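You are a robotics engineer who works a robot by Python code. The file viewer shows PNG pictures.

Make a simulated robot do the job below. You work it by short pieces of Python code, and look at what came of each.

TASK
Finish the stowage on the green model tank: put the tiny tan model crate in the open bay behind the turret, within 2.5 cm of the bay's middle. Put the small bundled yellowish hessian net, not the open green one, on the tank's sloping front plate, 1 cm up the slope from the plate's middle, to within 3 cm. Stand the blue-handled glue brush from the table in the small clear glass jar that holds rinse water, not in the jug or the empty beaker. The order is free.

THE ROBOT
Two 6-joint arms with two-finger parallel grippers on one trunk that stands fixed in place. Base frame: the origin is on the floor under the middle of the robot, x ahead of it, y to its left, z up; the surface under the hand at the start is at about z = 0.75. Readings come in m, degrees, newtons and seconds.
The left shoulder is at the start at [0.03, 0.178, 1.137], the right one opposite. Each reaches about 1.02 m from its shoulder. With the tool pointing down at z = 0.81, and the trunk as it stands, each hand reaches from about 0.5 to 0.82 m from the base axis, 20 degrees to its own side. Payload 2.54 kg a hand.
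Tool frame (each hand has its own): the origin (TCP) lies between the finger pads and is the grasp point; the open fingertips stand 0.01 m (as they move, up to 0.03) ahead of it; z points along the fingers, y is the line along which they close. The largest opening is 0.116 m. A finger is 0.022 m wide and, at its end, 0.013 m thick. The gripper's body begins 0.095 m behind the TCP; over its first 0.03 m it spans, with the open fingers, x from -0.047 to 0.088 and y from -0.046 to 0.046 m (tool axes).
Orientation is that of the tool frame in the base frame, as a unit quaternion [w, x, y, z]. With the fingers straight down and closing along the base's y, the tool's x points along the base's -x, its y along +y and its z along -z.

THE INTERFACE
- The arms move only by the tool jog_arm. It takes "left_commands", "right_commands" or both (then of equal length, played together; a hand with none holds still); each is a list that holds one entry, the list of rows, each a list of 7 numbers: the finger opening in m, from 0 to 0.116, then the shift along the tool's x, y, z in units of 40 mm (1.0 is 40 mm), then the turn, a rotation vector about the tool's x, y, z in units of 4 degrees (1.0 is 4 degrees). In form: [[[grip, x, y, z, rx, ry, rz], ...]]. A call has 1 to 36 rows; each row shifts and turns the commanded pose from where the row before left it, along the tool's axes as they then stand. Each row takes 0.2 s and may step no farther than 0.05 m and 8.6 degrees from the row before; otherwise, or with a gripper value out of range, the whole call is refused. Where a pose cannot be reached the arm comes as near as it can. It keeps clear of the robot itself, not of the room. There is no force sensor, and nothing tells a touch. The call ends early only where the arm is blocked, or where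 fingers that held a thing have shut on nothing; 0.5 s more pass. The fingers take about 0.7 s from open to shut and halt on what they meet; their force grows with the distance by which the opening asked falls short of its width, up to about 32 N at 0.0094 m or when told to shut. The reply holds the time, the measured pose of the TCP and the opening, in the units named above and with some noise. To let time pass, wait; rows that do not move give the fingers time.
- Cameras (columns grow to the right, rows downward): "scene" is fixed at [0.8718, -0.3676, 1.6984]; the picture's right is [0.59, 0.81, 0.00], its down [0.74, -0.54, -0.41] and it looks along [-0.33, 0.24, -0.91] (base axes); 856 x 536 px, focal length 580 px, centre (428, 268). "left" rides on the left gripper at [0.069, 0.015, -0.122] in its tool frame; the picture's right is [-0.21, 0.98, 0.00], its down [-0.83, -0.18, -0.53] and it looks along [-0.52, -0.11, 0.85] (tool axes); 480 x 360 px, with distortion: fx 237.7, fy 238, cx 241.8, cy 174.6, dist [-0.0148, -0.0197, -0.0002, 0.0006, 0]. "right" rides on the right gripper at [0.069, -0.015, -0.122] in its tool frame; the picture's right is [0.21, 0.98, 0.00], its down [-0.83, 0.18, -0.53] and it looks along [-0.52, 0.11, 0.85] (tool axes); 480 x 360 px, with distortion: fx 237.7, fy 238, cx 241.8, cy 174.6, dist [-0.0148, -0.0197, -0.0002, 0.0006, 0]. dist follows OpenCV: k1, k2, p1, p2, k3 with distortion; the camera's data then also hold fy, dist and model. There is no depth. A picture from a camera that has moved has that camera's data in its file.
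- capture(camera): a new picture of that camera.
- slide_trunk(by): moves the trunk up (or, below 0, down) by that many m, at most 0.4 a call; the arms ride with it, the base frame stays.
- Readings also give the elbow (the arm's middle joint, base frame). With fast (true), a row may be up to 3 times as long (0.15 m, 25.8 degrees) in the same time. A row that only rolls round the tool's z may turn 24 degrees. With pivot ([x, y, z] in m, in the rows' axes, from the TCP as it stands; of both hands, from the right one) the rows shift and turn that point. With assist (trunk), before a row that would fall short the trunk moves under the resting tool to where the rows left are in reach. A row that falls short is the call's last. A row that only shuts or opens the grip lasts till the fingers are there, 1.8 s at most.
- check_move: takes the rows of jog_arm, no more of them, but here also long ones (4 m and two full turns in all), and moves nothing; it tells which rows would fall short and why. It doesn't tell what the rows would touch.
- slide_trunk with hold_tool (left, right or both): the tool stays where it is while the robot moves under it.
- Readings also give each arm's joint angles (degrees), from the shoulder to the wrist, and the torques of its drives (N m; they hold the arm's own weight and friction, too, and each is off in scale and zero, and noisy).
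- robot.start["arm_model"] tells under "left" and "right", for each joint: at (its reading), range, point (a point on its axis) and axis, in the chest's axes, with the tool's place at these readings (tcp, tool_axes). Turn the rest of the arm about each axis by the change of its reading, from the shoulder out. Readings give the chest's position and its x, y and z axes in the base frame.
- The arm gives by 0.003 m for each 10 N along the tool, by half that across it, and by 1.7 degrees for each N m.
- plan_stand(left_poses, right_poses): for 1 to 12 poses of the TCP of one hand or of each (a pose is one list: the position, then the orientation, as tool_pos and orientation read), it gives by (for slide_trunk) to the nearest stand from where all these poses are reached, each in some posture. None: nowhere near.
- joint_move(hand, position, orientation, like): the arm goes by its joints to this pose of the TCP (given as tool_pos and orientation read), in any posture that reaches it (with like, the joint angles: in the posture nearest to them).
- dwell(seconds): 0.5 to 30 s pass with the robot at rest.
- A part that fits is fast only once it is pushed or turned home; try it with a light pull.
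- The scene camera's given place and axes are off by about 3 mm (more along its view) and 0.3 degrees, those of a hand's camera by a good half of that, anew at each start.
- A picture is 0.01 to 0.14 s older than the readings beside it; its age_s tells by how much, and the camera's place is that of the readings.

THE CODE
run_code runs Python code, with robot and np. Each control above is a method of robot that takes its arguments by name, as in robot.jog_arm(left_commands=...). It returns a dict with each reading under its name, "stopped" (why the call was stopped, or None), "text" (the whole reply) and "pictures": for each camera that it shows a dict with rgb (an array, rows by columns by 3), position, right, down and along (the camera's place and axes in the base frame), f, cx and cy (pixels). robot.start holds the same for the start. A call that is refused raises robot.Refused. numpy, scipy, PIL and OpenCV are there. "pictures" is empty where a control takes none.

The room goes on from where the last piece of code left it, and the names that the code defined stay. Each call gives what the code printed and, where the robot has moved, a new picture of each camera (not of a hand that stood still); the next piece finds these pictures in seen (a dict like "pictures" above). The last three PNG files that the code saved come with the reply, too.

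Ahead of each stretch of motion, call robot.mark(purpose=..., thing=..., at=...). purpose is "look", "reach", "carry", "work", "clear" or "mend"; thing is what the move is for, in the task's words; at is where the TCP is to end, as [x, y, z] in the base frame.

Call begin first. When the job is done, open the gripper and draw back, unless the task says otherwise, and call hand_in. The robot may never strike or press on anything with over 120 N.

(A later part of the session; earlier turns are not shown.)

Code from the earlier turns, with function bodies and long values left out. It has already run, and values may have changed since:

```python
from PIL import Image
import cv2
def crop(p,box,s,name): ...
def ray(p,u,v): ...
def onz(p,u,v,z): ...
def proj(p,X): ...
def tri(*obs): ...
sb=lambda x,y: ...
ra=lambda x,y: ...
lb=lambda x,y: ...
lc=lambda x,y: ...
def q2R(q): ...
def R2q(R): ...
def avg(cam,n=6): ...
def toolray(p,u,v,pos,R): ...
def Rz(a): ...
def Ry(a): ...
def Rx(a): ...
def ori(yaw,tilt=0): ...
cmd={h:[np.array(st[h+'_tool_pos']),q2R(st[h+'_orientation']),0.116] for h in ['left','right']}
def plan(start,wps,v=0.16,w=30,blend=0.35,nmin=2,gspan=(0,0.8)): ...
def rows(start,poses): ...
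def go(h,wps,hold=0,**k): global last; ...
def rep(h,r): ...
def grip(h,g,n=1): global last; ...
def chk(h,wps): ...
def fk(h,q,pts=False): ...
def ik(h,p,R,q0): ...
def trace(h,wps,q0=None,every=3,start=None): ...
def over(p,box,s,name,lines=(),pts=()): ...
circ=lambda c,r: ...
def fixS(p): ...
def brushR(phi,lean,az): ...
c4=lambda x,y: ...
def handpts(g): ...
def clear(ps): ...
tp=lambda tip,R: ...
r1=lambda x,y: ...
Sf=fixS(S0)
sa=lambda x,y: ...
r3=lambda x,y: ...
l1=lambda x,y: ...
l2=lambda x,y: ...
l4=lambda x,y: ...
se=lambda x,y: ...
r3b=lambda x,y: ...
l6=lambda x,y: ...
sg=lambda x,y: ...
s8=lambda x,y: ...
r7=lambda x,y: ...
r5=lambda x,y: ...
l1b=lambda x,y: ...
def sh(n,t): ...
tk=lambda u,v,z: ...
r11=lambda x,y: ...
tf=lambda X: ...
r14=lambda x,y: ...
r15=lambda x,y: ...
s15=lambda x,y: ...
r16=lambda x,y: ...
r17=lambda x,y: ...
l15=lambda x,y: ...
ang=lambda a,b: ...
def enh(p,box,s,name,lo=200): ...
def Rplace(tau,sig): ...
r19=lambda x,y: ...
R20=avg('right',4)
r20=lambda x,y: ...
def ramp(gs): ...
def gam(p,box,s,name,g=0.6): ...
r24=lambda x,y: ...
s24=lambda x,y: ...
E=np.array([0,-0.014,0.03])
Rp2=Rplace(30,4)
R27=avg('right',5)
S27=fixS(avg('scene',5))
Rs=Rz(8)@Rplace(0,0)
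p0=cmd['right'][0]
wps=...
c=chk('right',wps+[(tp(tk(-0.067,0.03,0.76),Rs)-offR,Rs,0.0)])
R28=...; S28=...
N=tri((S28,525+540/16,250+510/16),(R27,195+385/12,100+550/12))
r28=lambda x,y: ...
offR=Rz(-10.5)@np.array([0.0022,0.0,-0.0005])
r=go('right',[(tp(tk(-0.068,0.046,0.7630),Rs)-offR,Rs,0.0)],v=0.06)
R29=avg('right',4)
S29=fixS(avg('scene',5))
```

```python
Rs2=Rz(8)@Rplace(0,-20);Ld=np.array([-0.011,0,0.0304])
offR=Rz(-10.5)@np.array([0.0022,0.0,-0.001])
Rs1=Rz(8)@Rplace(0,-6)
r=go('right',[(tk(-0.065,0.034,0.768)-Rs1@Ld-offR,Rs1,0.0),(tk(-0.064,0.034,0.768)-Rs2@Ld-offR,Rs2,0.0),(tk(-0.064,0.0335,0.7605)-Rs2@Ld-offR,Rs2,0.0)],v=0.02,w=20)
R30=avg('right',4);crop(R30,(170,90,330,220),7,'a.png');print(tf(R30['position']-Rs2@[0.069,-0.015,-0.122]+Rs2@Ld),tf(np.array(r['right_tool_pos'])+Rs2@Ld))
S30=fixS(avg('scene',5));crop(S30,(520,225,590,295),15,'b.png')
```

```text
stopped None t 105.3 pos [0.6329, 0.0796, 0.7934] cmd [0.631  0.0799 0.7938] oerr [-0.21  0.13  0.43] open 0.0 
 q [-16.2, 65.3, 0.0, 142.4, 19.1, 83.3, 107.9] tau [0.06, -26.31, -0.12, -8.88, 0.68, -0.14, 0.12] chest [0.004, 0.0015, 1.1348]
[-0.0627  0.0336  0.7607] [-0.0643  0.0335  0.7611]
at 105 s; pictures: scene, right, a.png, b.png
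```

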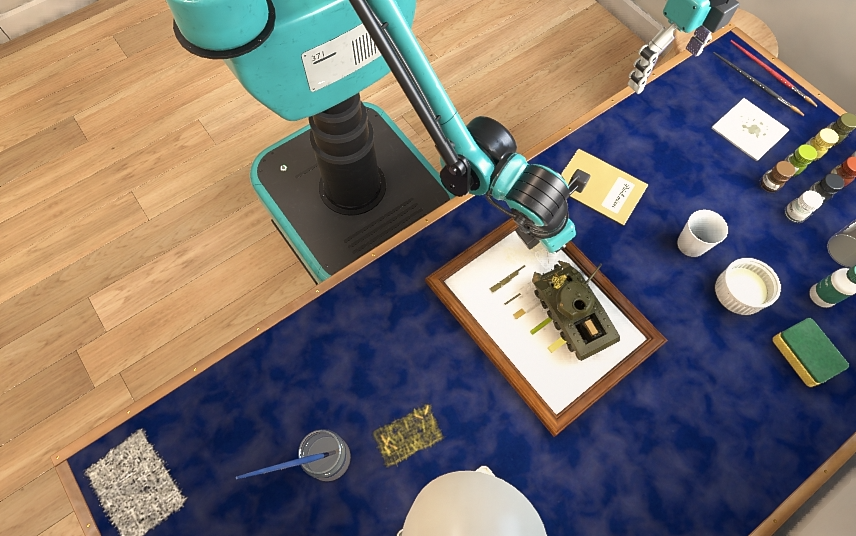

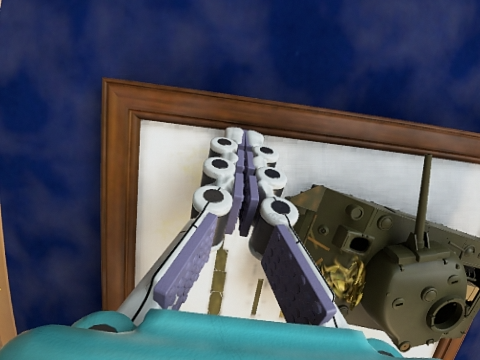

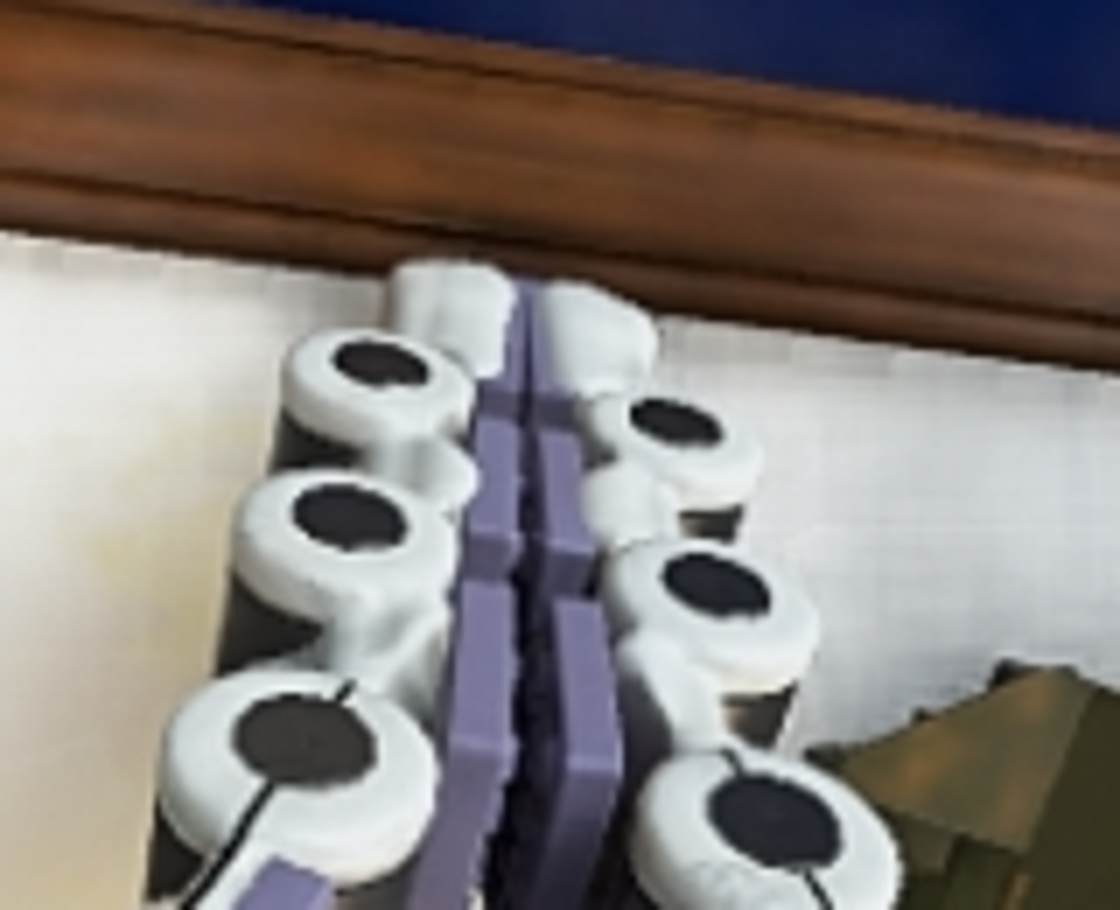

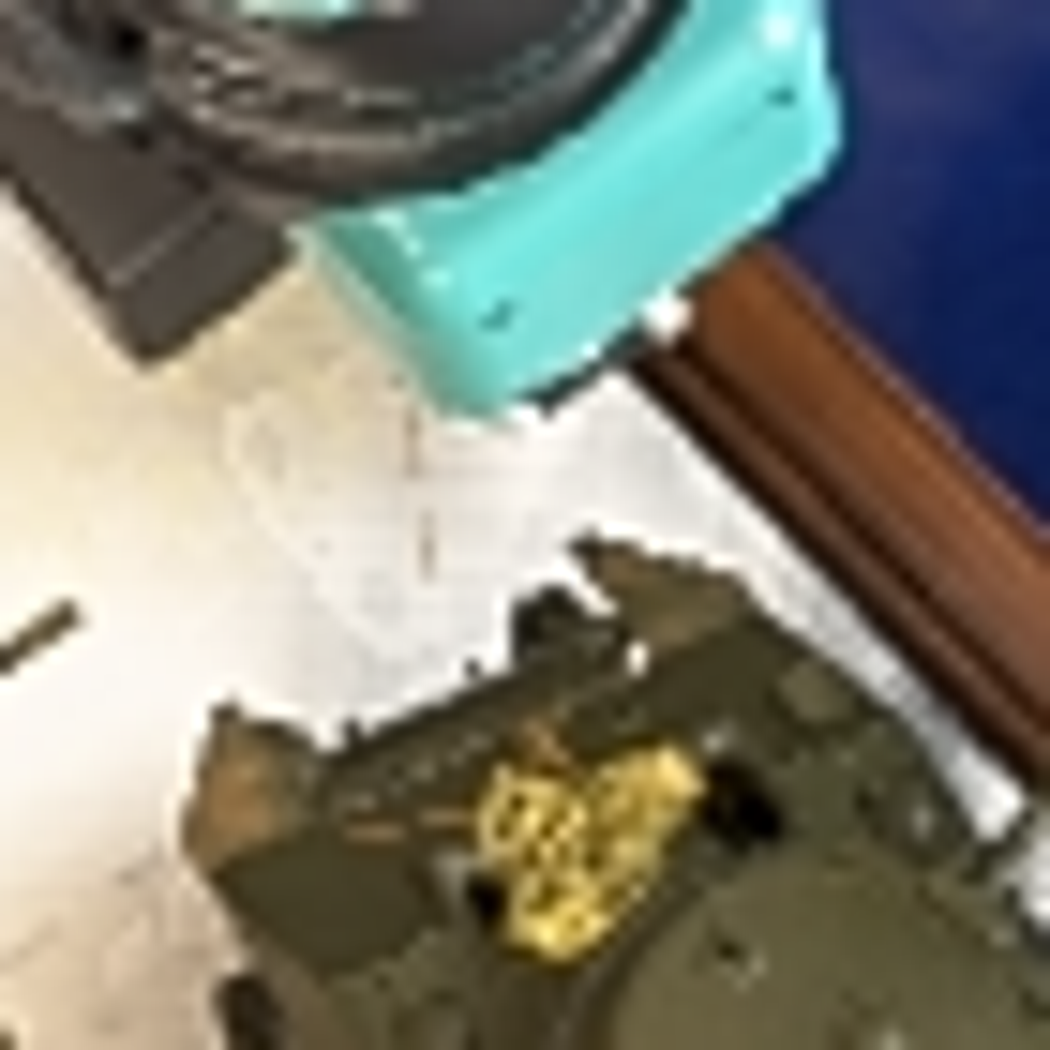

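```python
r=go('right',[(tk(-0.064,0.0200,0.7600)-Rs2@Ld-offR,Rs2,0.0)],v=0.012)
R31=avg('right',4);crop(R31,(170,90,330,220),7,'a.png');print(tf(R31['position']-Rs2@[0.069,-0.015,-0.122]+Rs2@Ld),tf(np.array(r['right_tool_pos'])+Rs2@Ld))
S31=fixS(avg('scene',5));crop(S31,(520,225,590,295),15,'b.png')
```

```text
stopped None t 107.3 pos [0.6314, 0.0658, 0.7926] cmd [0.6286 0.0667 0.7933] oerr [-0.21  0.13  0.43] open 0.0 
 q [-15.0, 64.7, 0.0, 143.5, 19.2, 83.7, 106.8] tau [0.86, -26.8, -0.15, -8.8, 0.79, 0.0, -0.02] chest [0.004, 0.0014, 1.1348]
[-0.0628  0.0184  0.7588] [-0.0632  0.0197  0.7603]
at 107 s; pictures: scene, right, a.png, b.png
```

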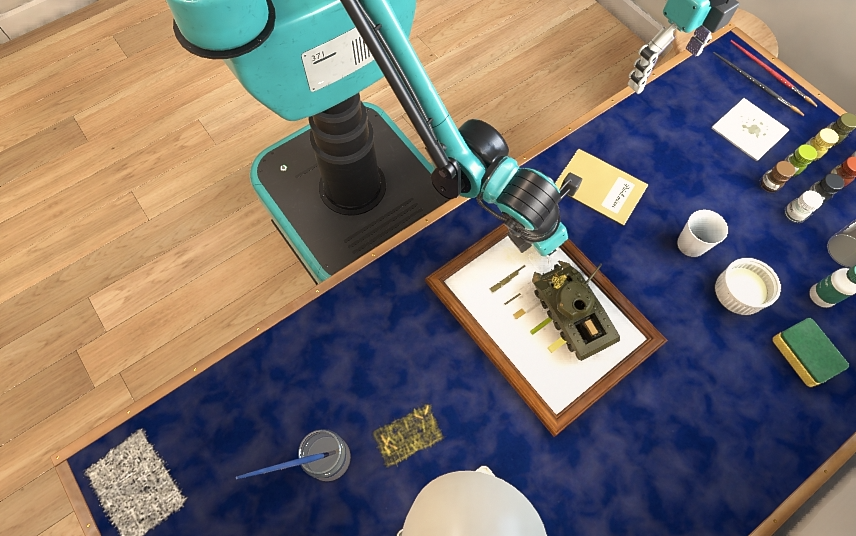

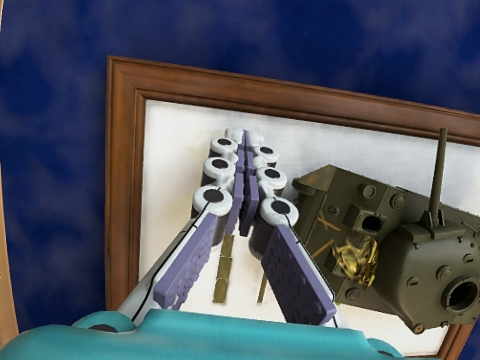

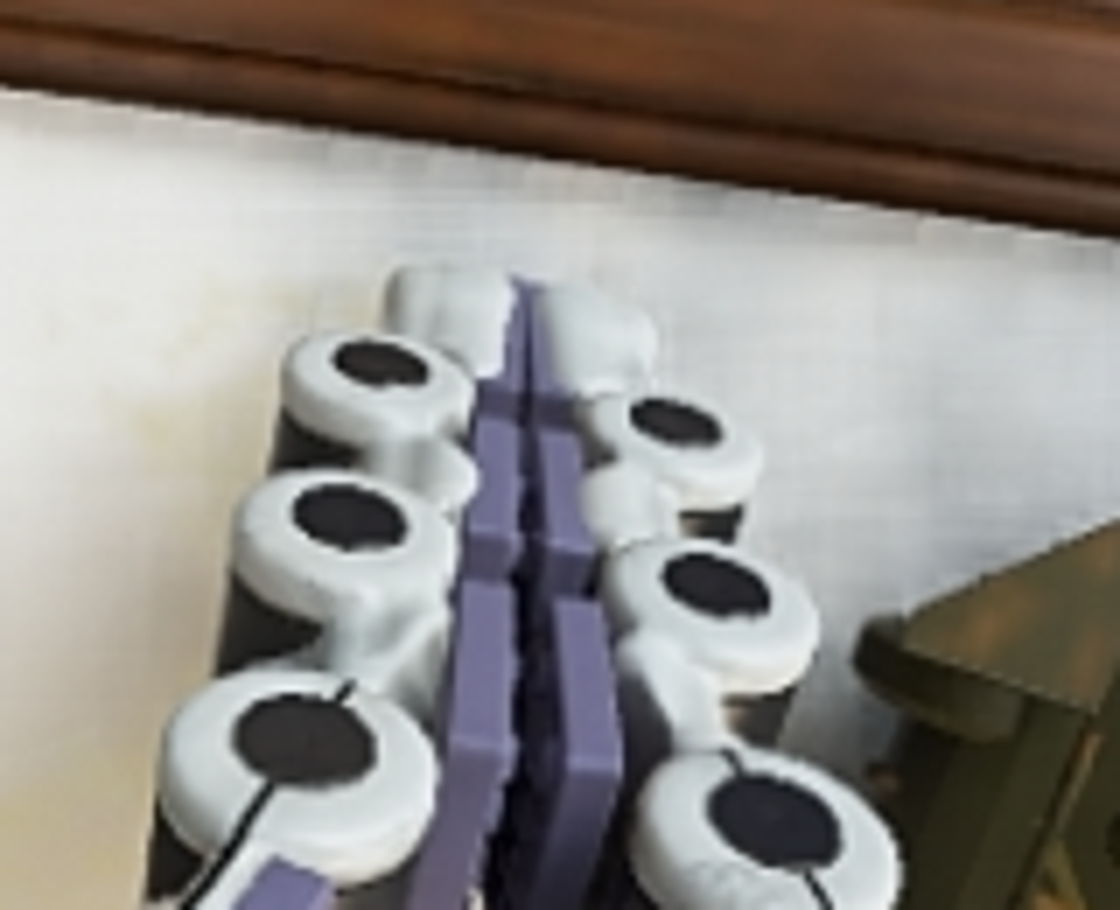

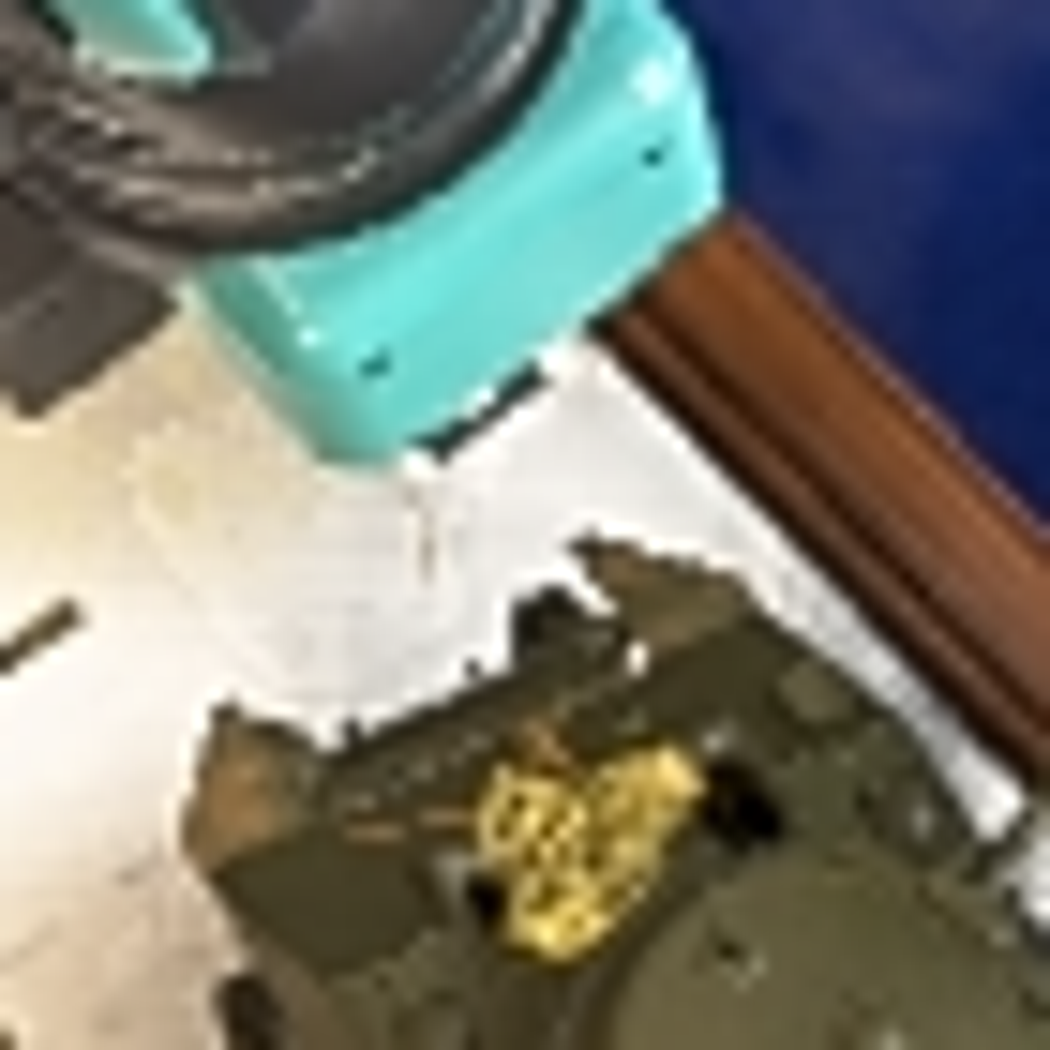

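```python
Rs3=Rz(8)@Rplace(0,-27)
r=go('right',[(tk(-0.063,0.0285,0.7615)-Rs3@Ld-offR,Rs3,0.0),(tk(-0.063,0.0285,0.7555)-Rs3@Ld-offR,Rs3,0.0)],v=0.014,w=15)
R32=avg('right',4);crop(R32,(170,90,330,220),7,'a.png');print(tf(R32['position']-Rs3@[0.069,-0.015,-0.122]+Rs3@Ld),tf(np.array(r['right_tool_pos'])+Rs3@Ld))
S32=fixS(avg('scene',5));crop(S32,(520,225,590,295),15,'b.png')
```

```text
stopped None t 108.8 pos [0.6329, 0.0701, 0.7904] cmd [0.6309 0.0709 0.7886] oerr [-0.4  -0.08  0.32] open 0.0 
 q [-13.0, 66.2, 0.0, 145.4, 26.0, 82.5, 104.0] tau [0.66, -24.61, -0.32, -7.9, 0.44, 0.22, -0.03] chest [0.0036, 0.0013, 1.1349]
[-0.0638  0.0258  0.7569] [-0.0631  0.0281  0.7583]
at 109 s; pictures: scene, right, a.png, b.png
```

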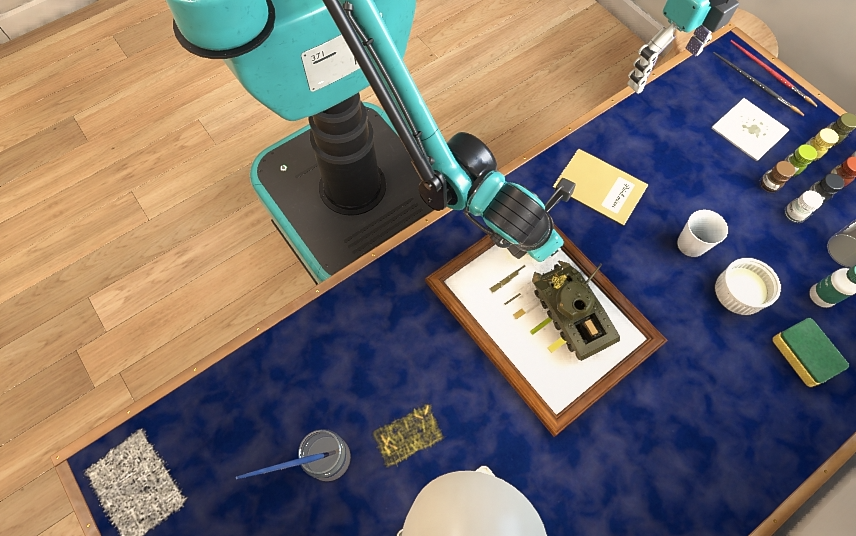

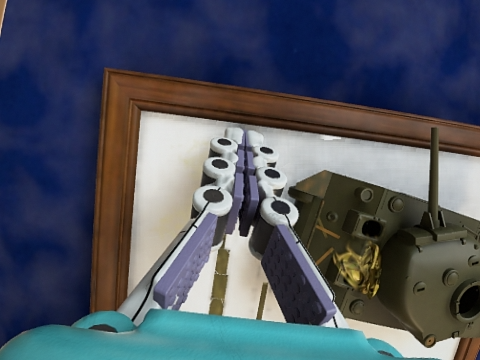

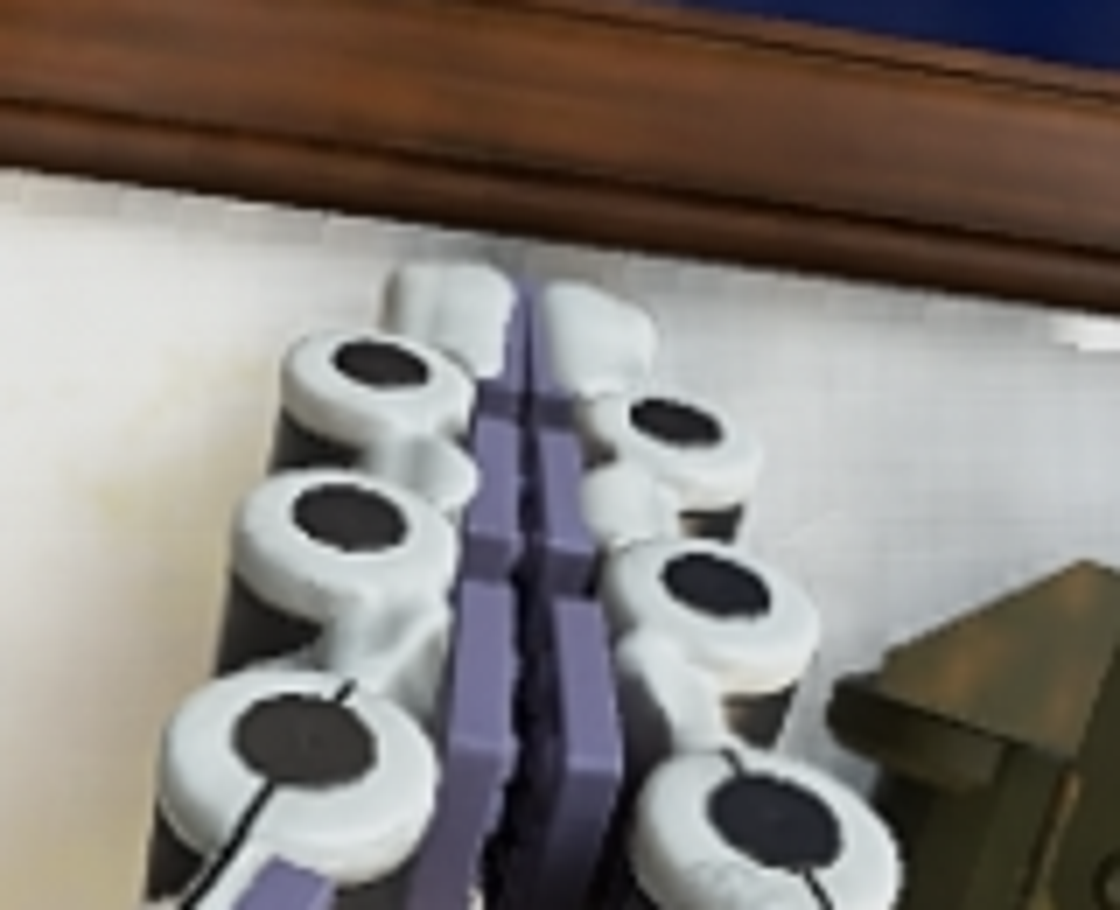

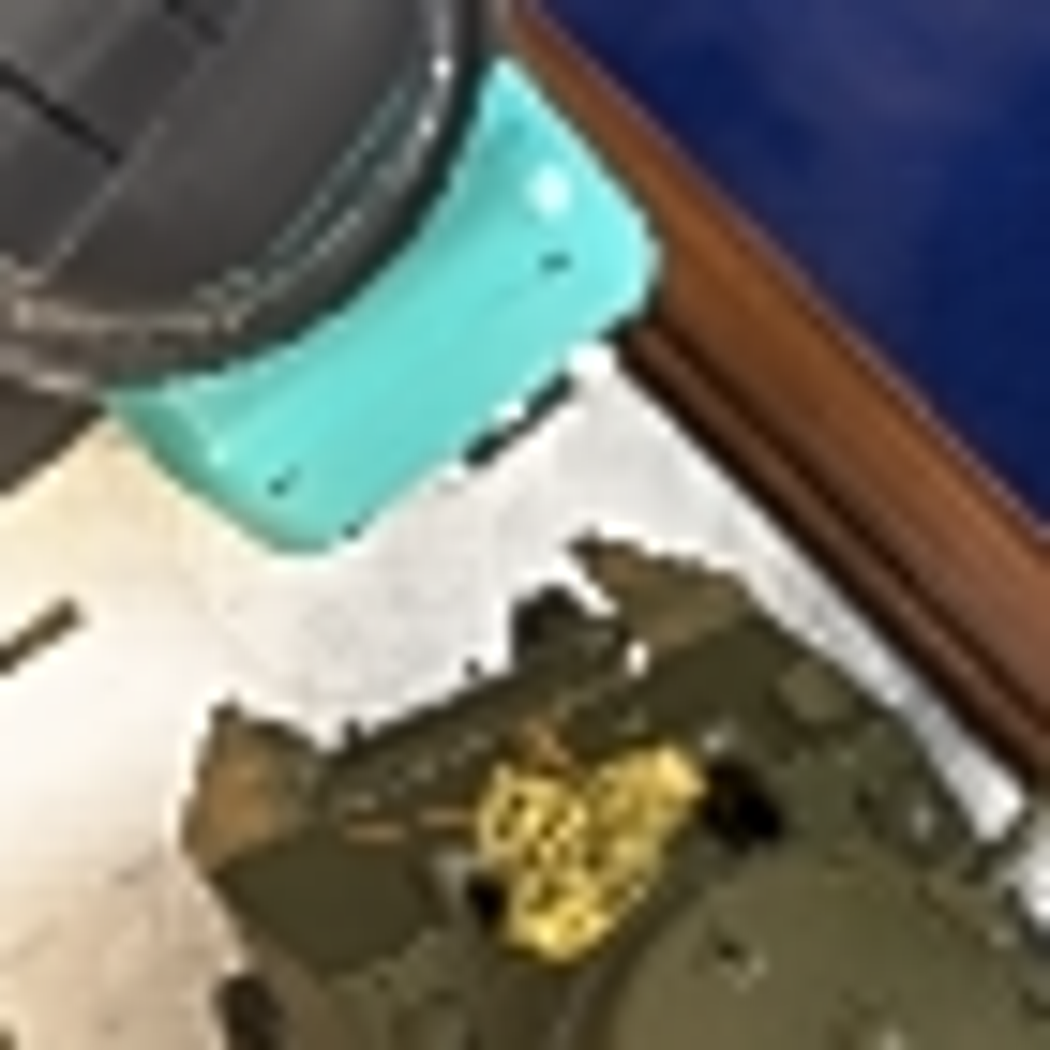

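```python
R33=avg('right',10);S33=fixS(avg('scene',10));L33=avg('left',8)
def enh2(p,box,s,name,lo=150,hi=245):
    a=np.array(Image.fromarray(p['rgb']).crop(box)).astype(float);m=a.mean(2,keepdims=True);a=m+(a-m)*2.5;a=np.clip((a-lo)/(hi-lo),0,1)*255
    im=Image.fromarray(a.astype(np.uint8));im.resize((im.width*s,im.height*s),Image.BICUBIC).save(name)
enh2(R33,(185,120,315,210),8,'a.png');enh2(S33,(530,240,570,275),25,'b.png');enh2(L33,(70,140,140,200),15,'c.png',180,255)
a0,a1=tf(onz(R33,170+700/7,90+560/7,0.759)),tf(onz(R33,170+840/7,90+512/7,0.759));print(a0,a1,ang(a0,a1))
```

```text
[-0.0384  0.0244  0.759 ] [-0.0258  0.0338  0.759 ] 36.724107172924796
at 109 s; pictures: a.png, b.png, c.png
```

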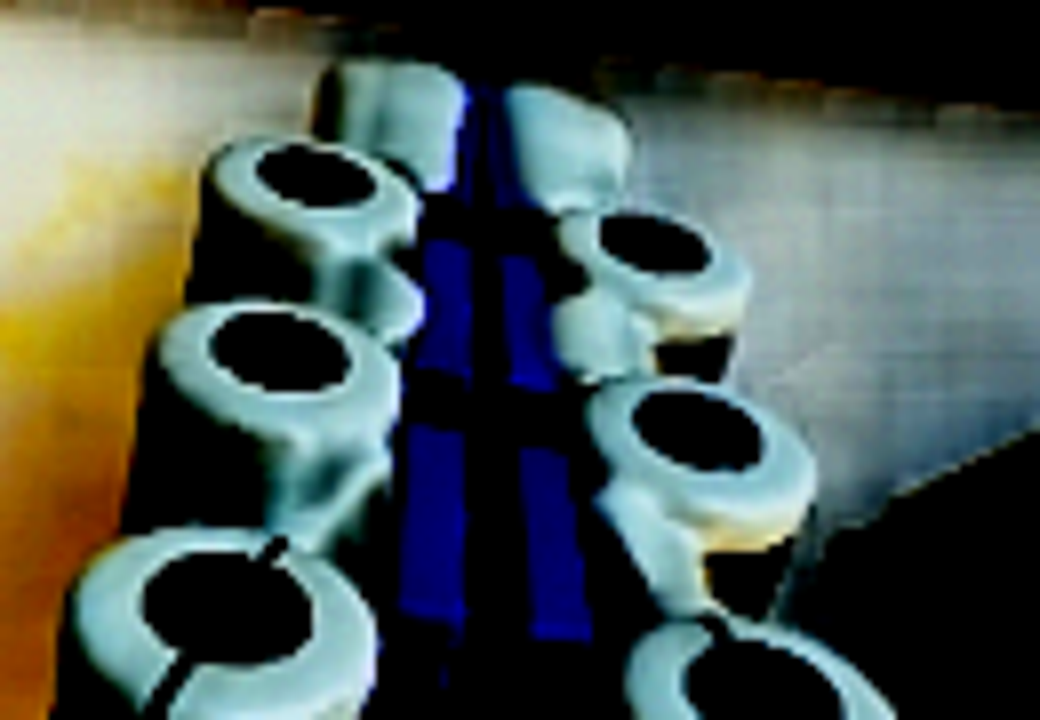

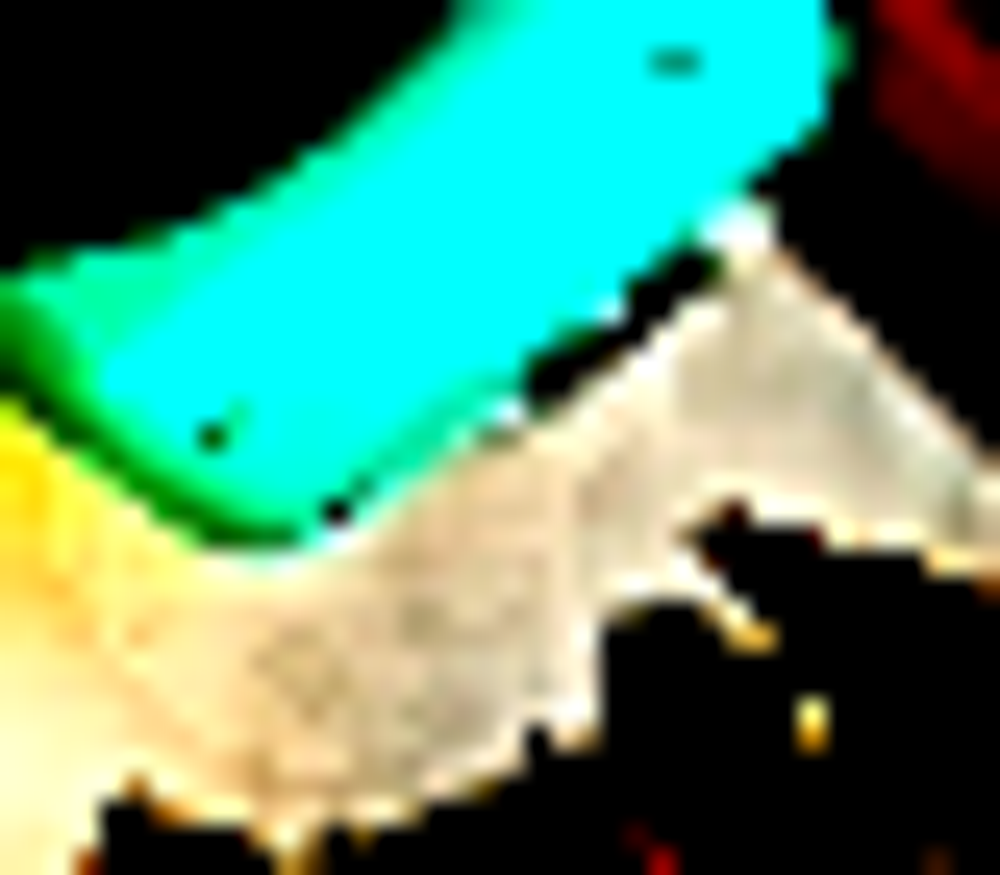

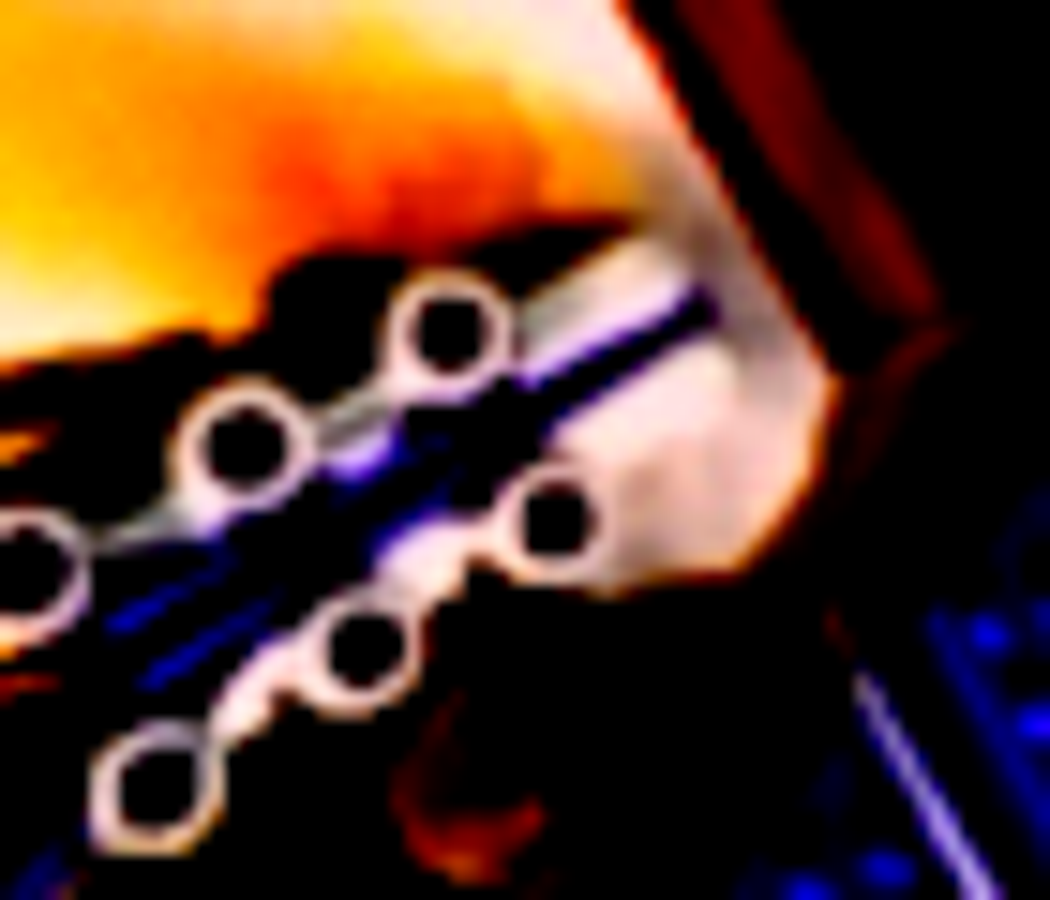

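```python
p0=cmd['right'][0]
Rs4=Rz(8)@Rplace(0,-8)
w=tp(tk(-0.075,-0.01,0.83),Rs4)-offR
robot.mark(purpose='clear',thing="loose strand on the picture",at=[float(x) for x in w])
r=go('right',[(p0+[0,0,0.025],Rs3,0.0),(w,Rs4,0.06)],v=0.06,w=25)
R34=avg('right',6);crop(R34,(120,0,400,220),4,'a.png')
S34=fixS(avg('scene',6));crop(S34,(490,210,600,300),10,'b.png')
```

```text
stopped None t 111.4 pos [0.6133, 0.0341, 0.8602] cmd [0.6121 0.0351 0.8607] oerr [-0.26 -0.13  0.32] open 0.0597 
 q [-17.2, 53.6, 0.0, 137.7, 7.3, 86.9, 109.8] tau [-0.17, -25.54, 0.19, -9.87, 0.26, 0.08, 0.08] chest [0.0038, 0.0014, 1.1348]
at 111 s; pictures: scene, right, a.png, b.png
```

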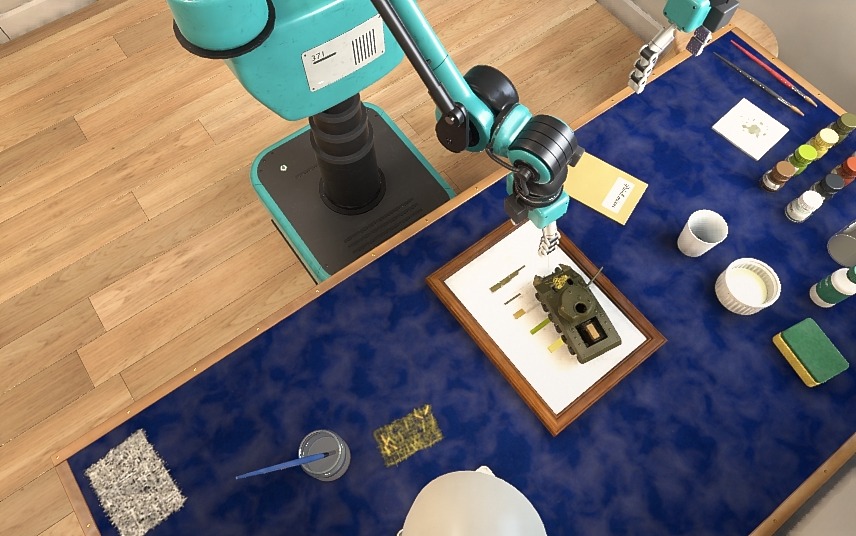

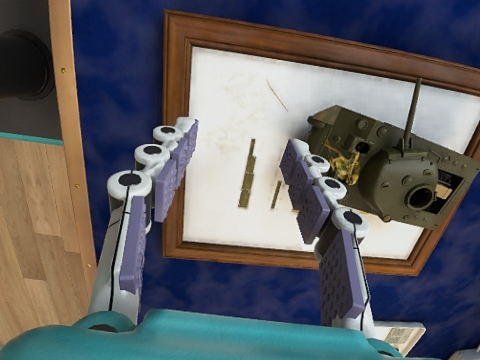

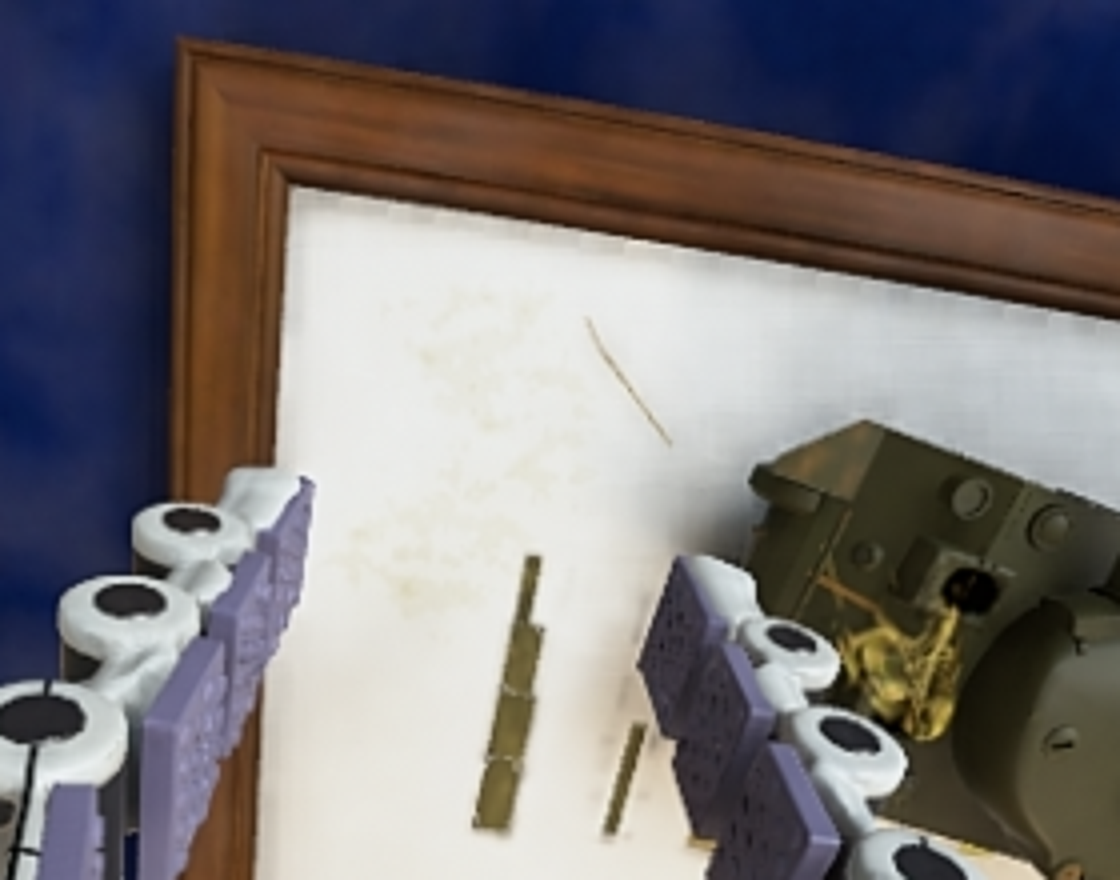

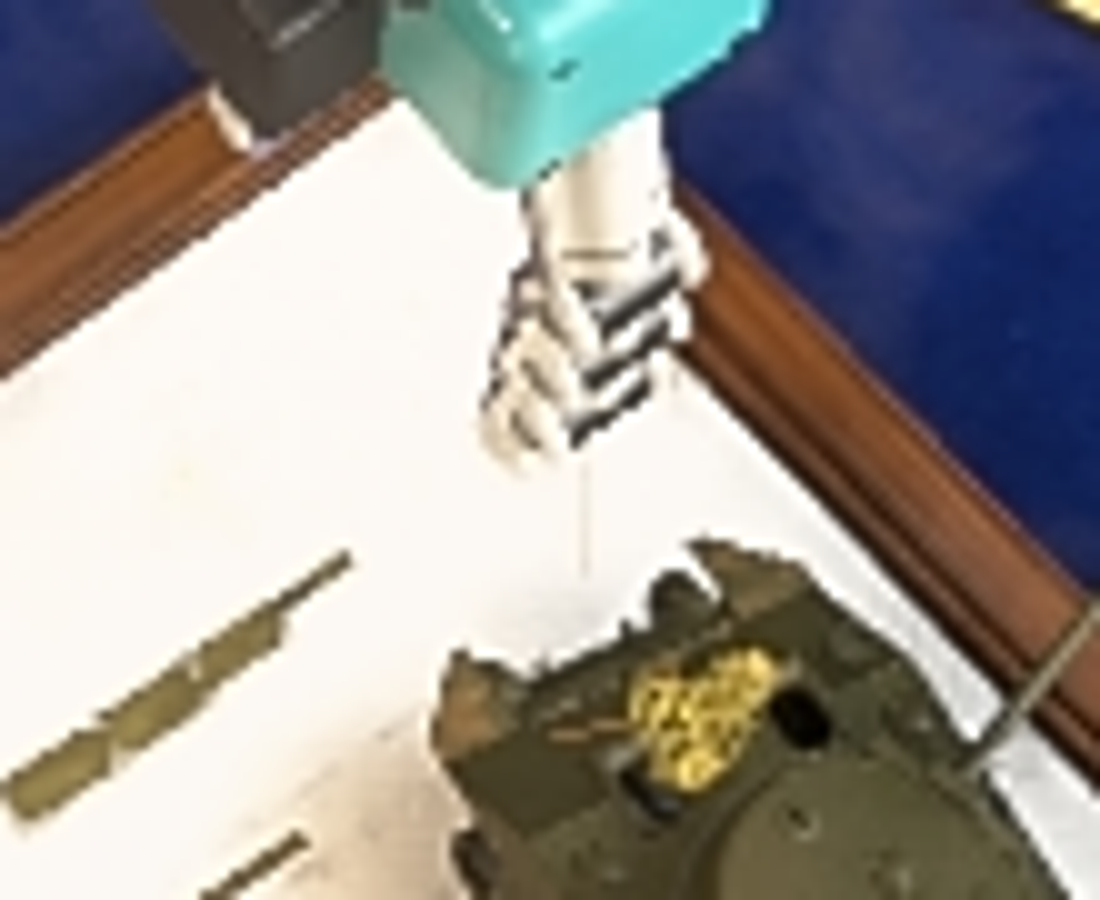

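```python
r34=lambda x,y:(R34,120+x/4,y/4)
th=np.array([tf(onz(*r34(*p),0.7585)) for p in [(587,317),(600,350),(630,390),(671,443)]]);print(th,ang(th[0],th[-1]),[ang(a,b) for a,b in zip(th,th[1:])])
o0,o1=tf(onz(*r16(771,120),0.7595)),tf(onz(*r14(985,560),0.7595));print('orig',o0,o1,ang(o0,o1))
def shift(a,b,c,h=9,s=8):
    up=lambda p,r:cv2.resize(p['rgb'][c[1]-r:c[1]+r,c[0]-r:c[0]+r],None,fx=s,fy=s,interpolation=cv2.INTER_CUBIC)
    m=cv2.matchTemplate(up(b,h+8),up(a,h),cv2.TM_CCOEFF_NORMED);_,v,_,l=cv2.minMaxLoc(m);return np.array(l)/s-8,v
for n,c,z in [('hatch',(579,305),0.83),('rearR',(580,356),0.80),('rearL',(616,339),0.80),('fenderR',(536,277),0.796),('frame',(664,340),0.77),('frame2',(428,279),0.77),('jar',(338,468),0.78)]:
    d,v=shift(Sf,S34,c);print(n,(Rz(10.5)@(onz(Sf,c[0]+d[0],c[1]+d[1],z)-onz(Sf,*c,z))).round(4),round(v,2))
print('net',tf(tri(r34(900,670),(S34,490+70.0,210+71.8))[0]))
gam(R34,(300,110,400,210),10,'a.png',0.8);gam(R33,(300,200,410,320),9,'b.png',0.8);crop(R34,(250,70,305,120),18,'c.png')
```

```text
[[-0.0647  0.0343  0.7585]
 [-0.0592  0.0287  0.7585]
 [-0.0491  0.023   0.7585]
 [-0.035   0.0151  0.7585]] -32.88123966527481 [np.float64(-45.51616422976487), np.float64(-29.438489674671505), np.float64(-29.261198562550558)]
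orig [-0.0703  0.019   0.7595] [-0.0356  0.0252  0.7595] 10.130386375059006
hatch [ 0.0061 -0.0005  0.    ] 0.97
rearR [0.0063 0.0009 0.    ] 0.99
rearL [0.0055 0.0009 0.    ] 0.99
fenderR [ 0.0062 -0.0019  0.    ] 0.99
frame [0. 0. 0.] 1.0
frame2 [0. 0. 0.] 0.99
jar [-0.0001  0.0002  0.    ] 0.92
net [ 0.0115 -0.0047  0.8171]
at 111 s; pictures: a.png, b.png, c.png
```

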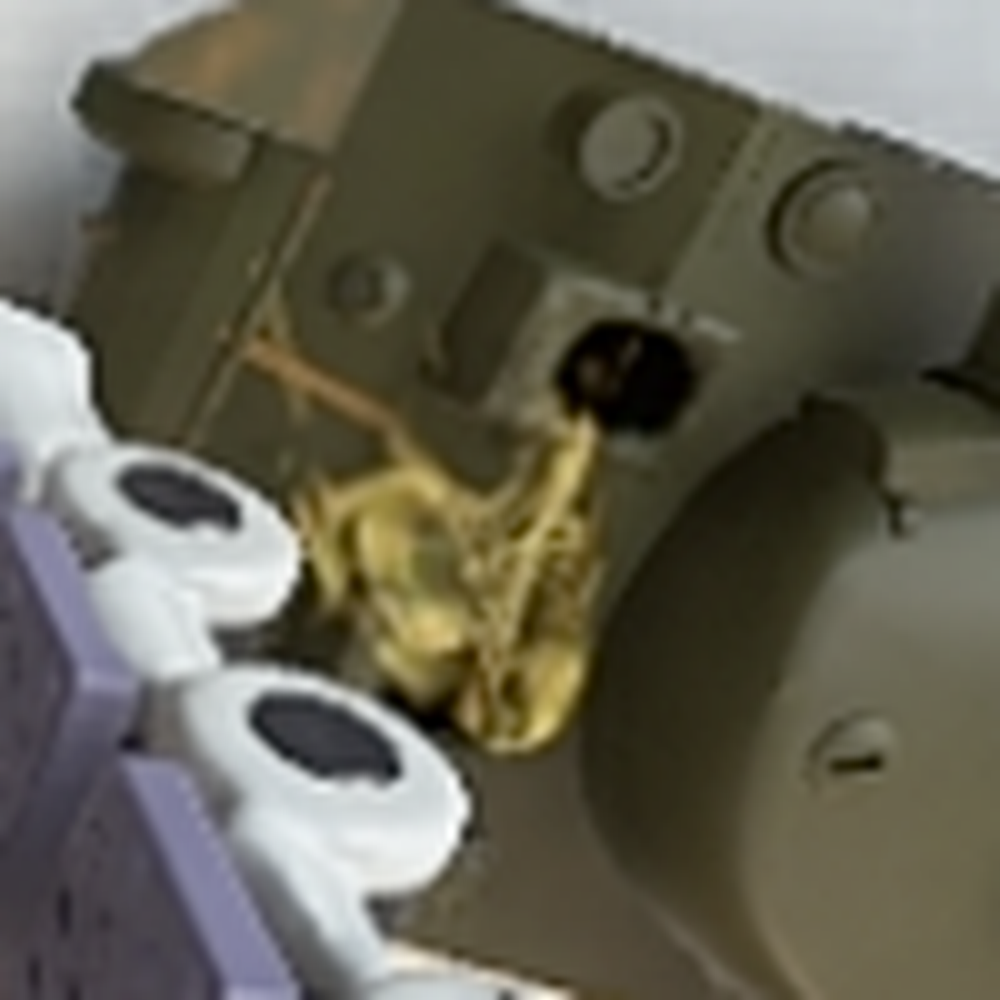

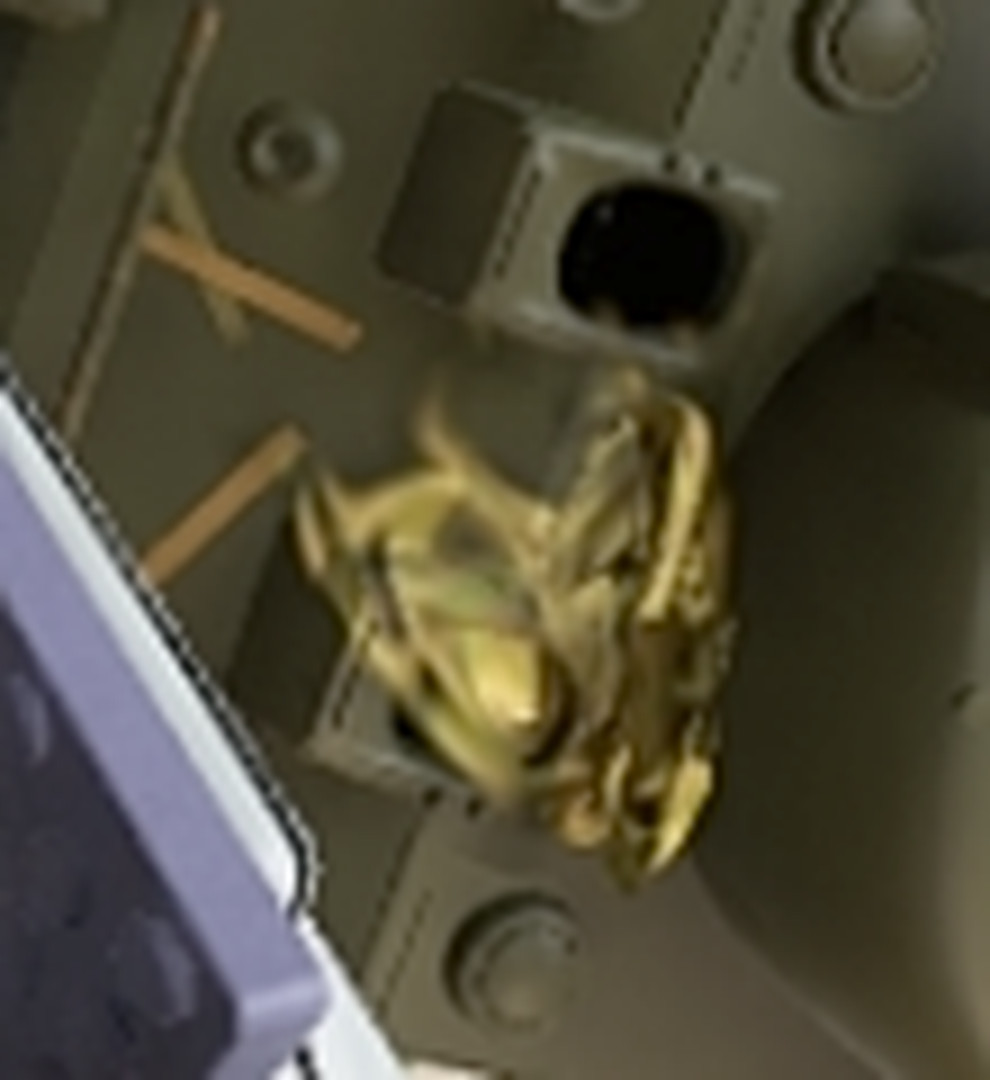

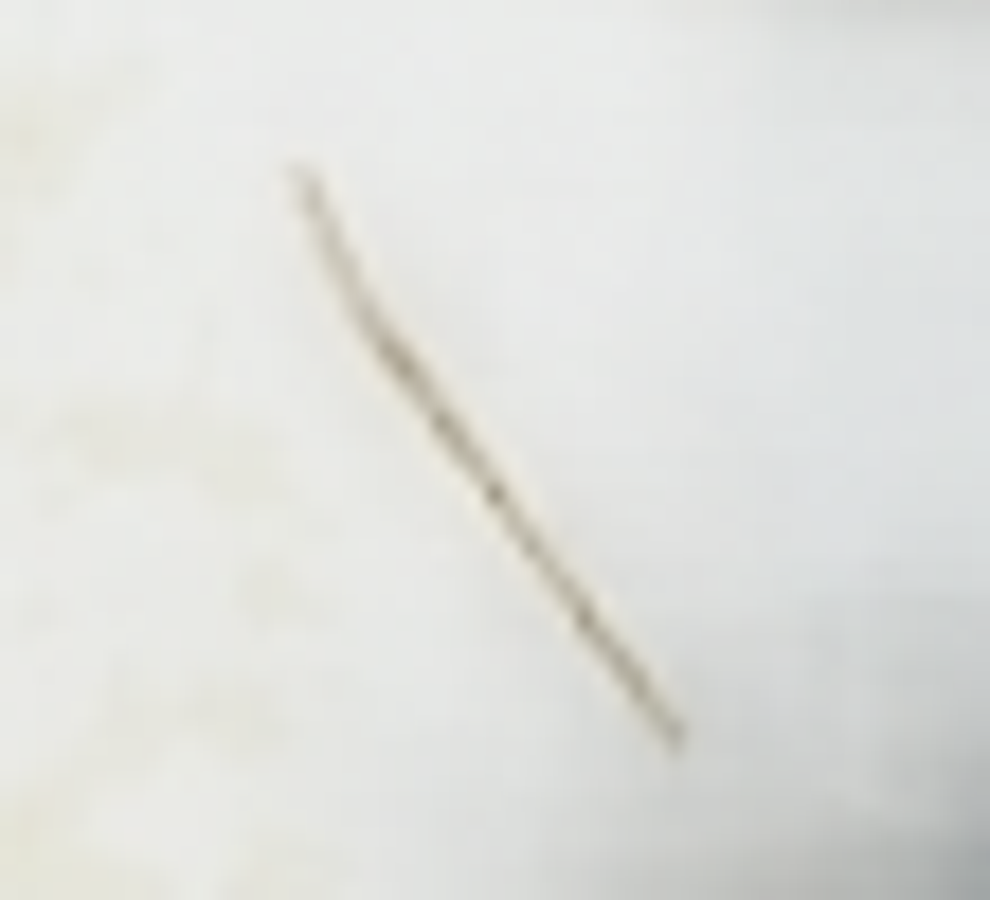

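```python
Rt=ori(-0.5,0);Pd=np.array([0,0.0175,0.0304])
offR=Rz(-10.5)@np.array([0.0018,-0.0003,-0.0007])
robot.mark(purpose='mend',thing="loose thread on the picture, back to its old line",at=[float(x) for x in tk(-0.060,0.021,0.760)-Rt@Pd])
r=go('right',[(tk(-0.066,0.036,0.822)-Rt@Pd-offR,Rt,0.035),(tk(-0.060,0.0375,0.772)-Rt@Pd-offR,Rt,0.035)],v=0.06,w=40)
R35=avg('right',6);crop(R35,(170,70,340,200),6,'a.png')
print(tf(R35['position']-Rt@[0.069,-0.015,-0.122]+Rt@Pd),tf(np.array(r['right_tool_pos'])+Rt@Pd))
S35=fixS(avg('scene',4));crop(S35,(520,225,590,295),15,'b.png')
```

```text
stopped None t 115.5 pos [0.6376, 0.0654, 0.8013] cmd [0.636  0.0659 0.8031] oerr [ 0.11 -0.23  0.42] open 0.0354 
 q [-21.9, 65.5, 0.0, 135.6, -0.2, 89.6, 22.7] tau [0.76, -26.85, 0.05, -9.73, 0.08, 0.06, 0.04] chest [0.004, 0.0017, 1.1348]
[-0.0607  0.0373  0.7701] [-0.0601  0.0376  0.7709]
at 116 s; pictures: scene, right, a.png, b.png
```

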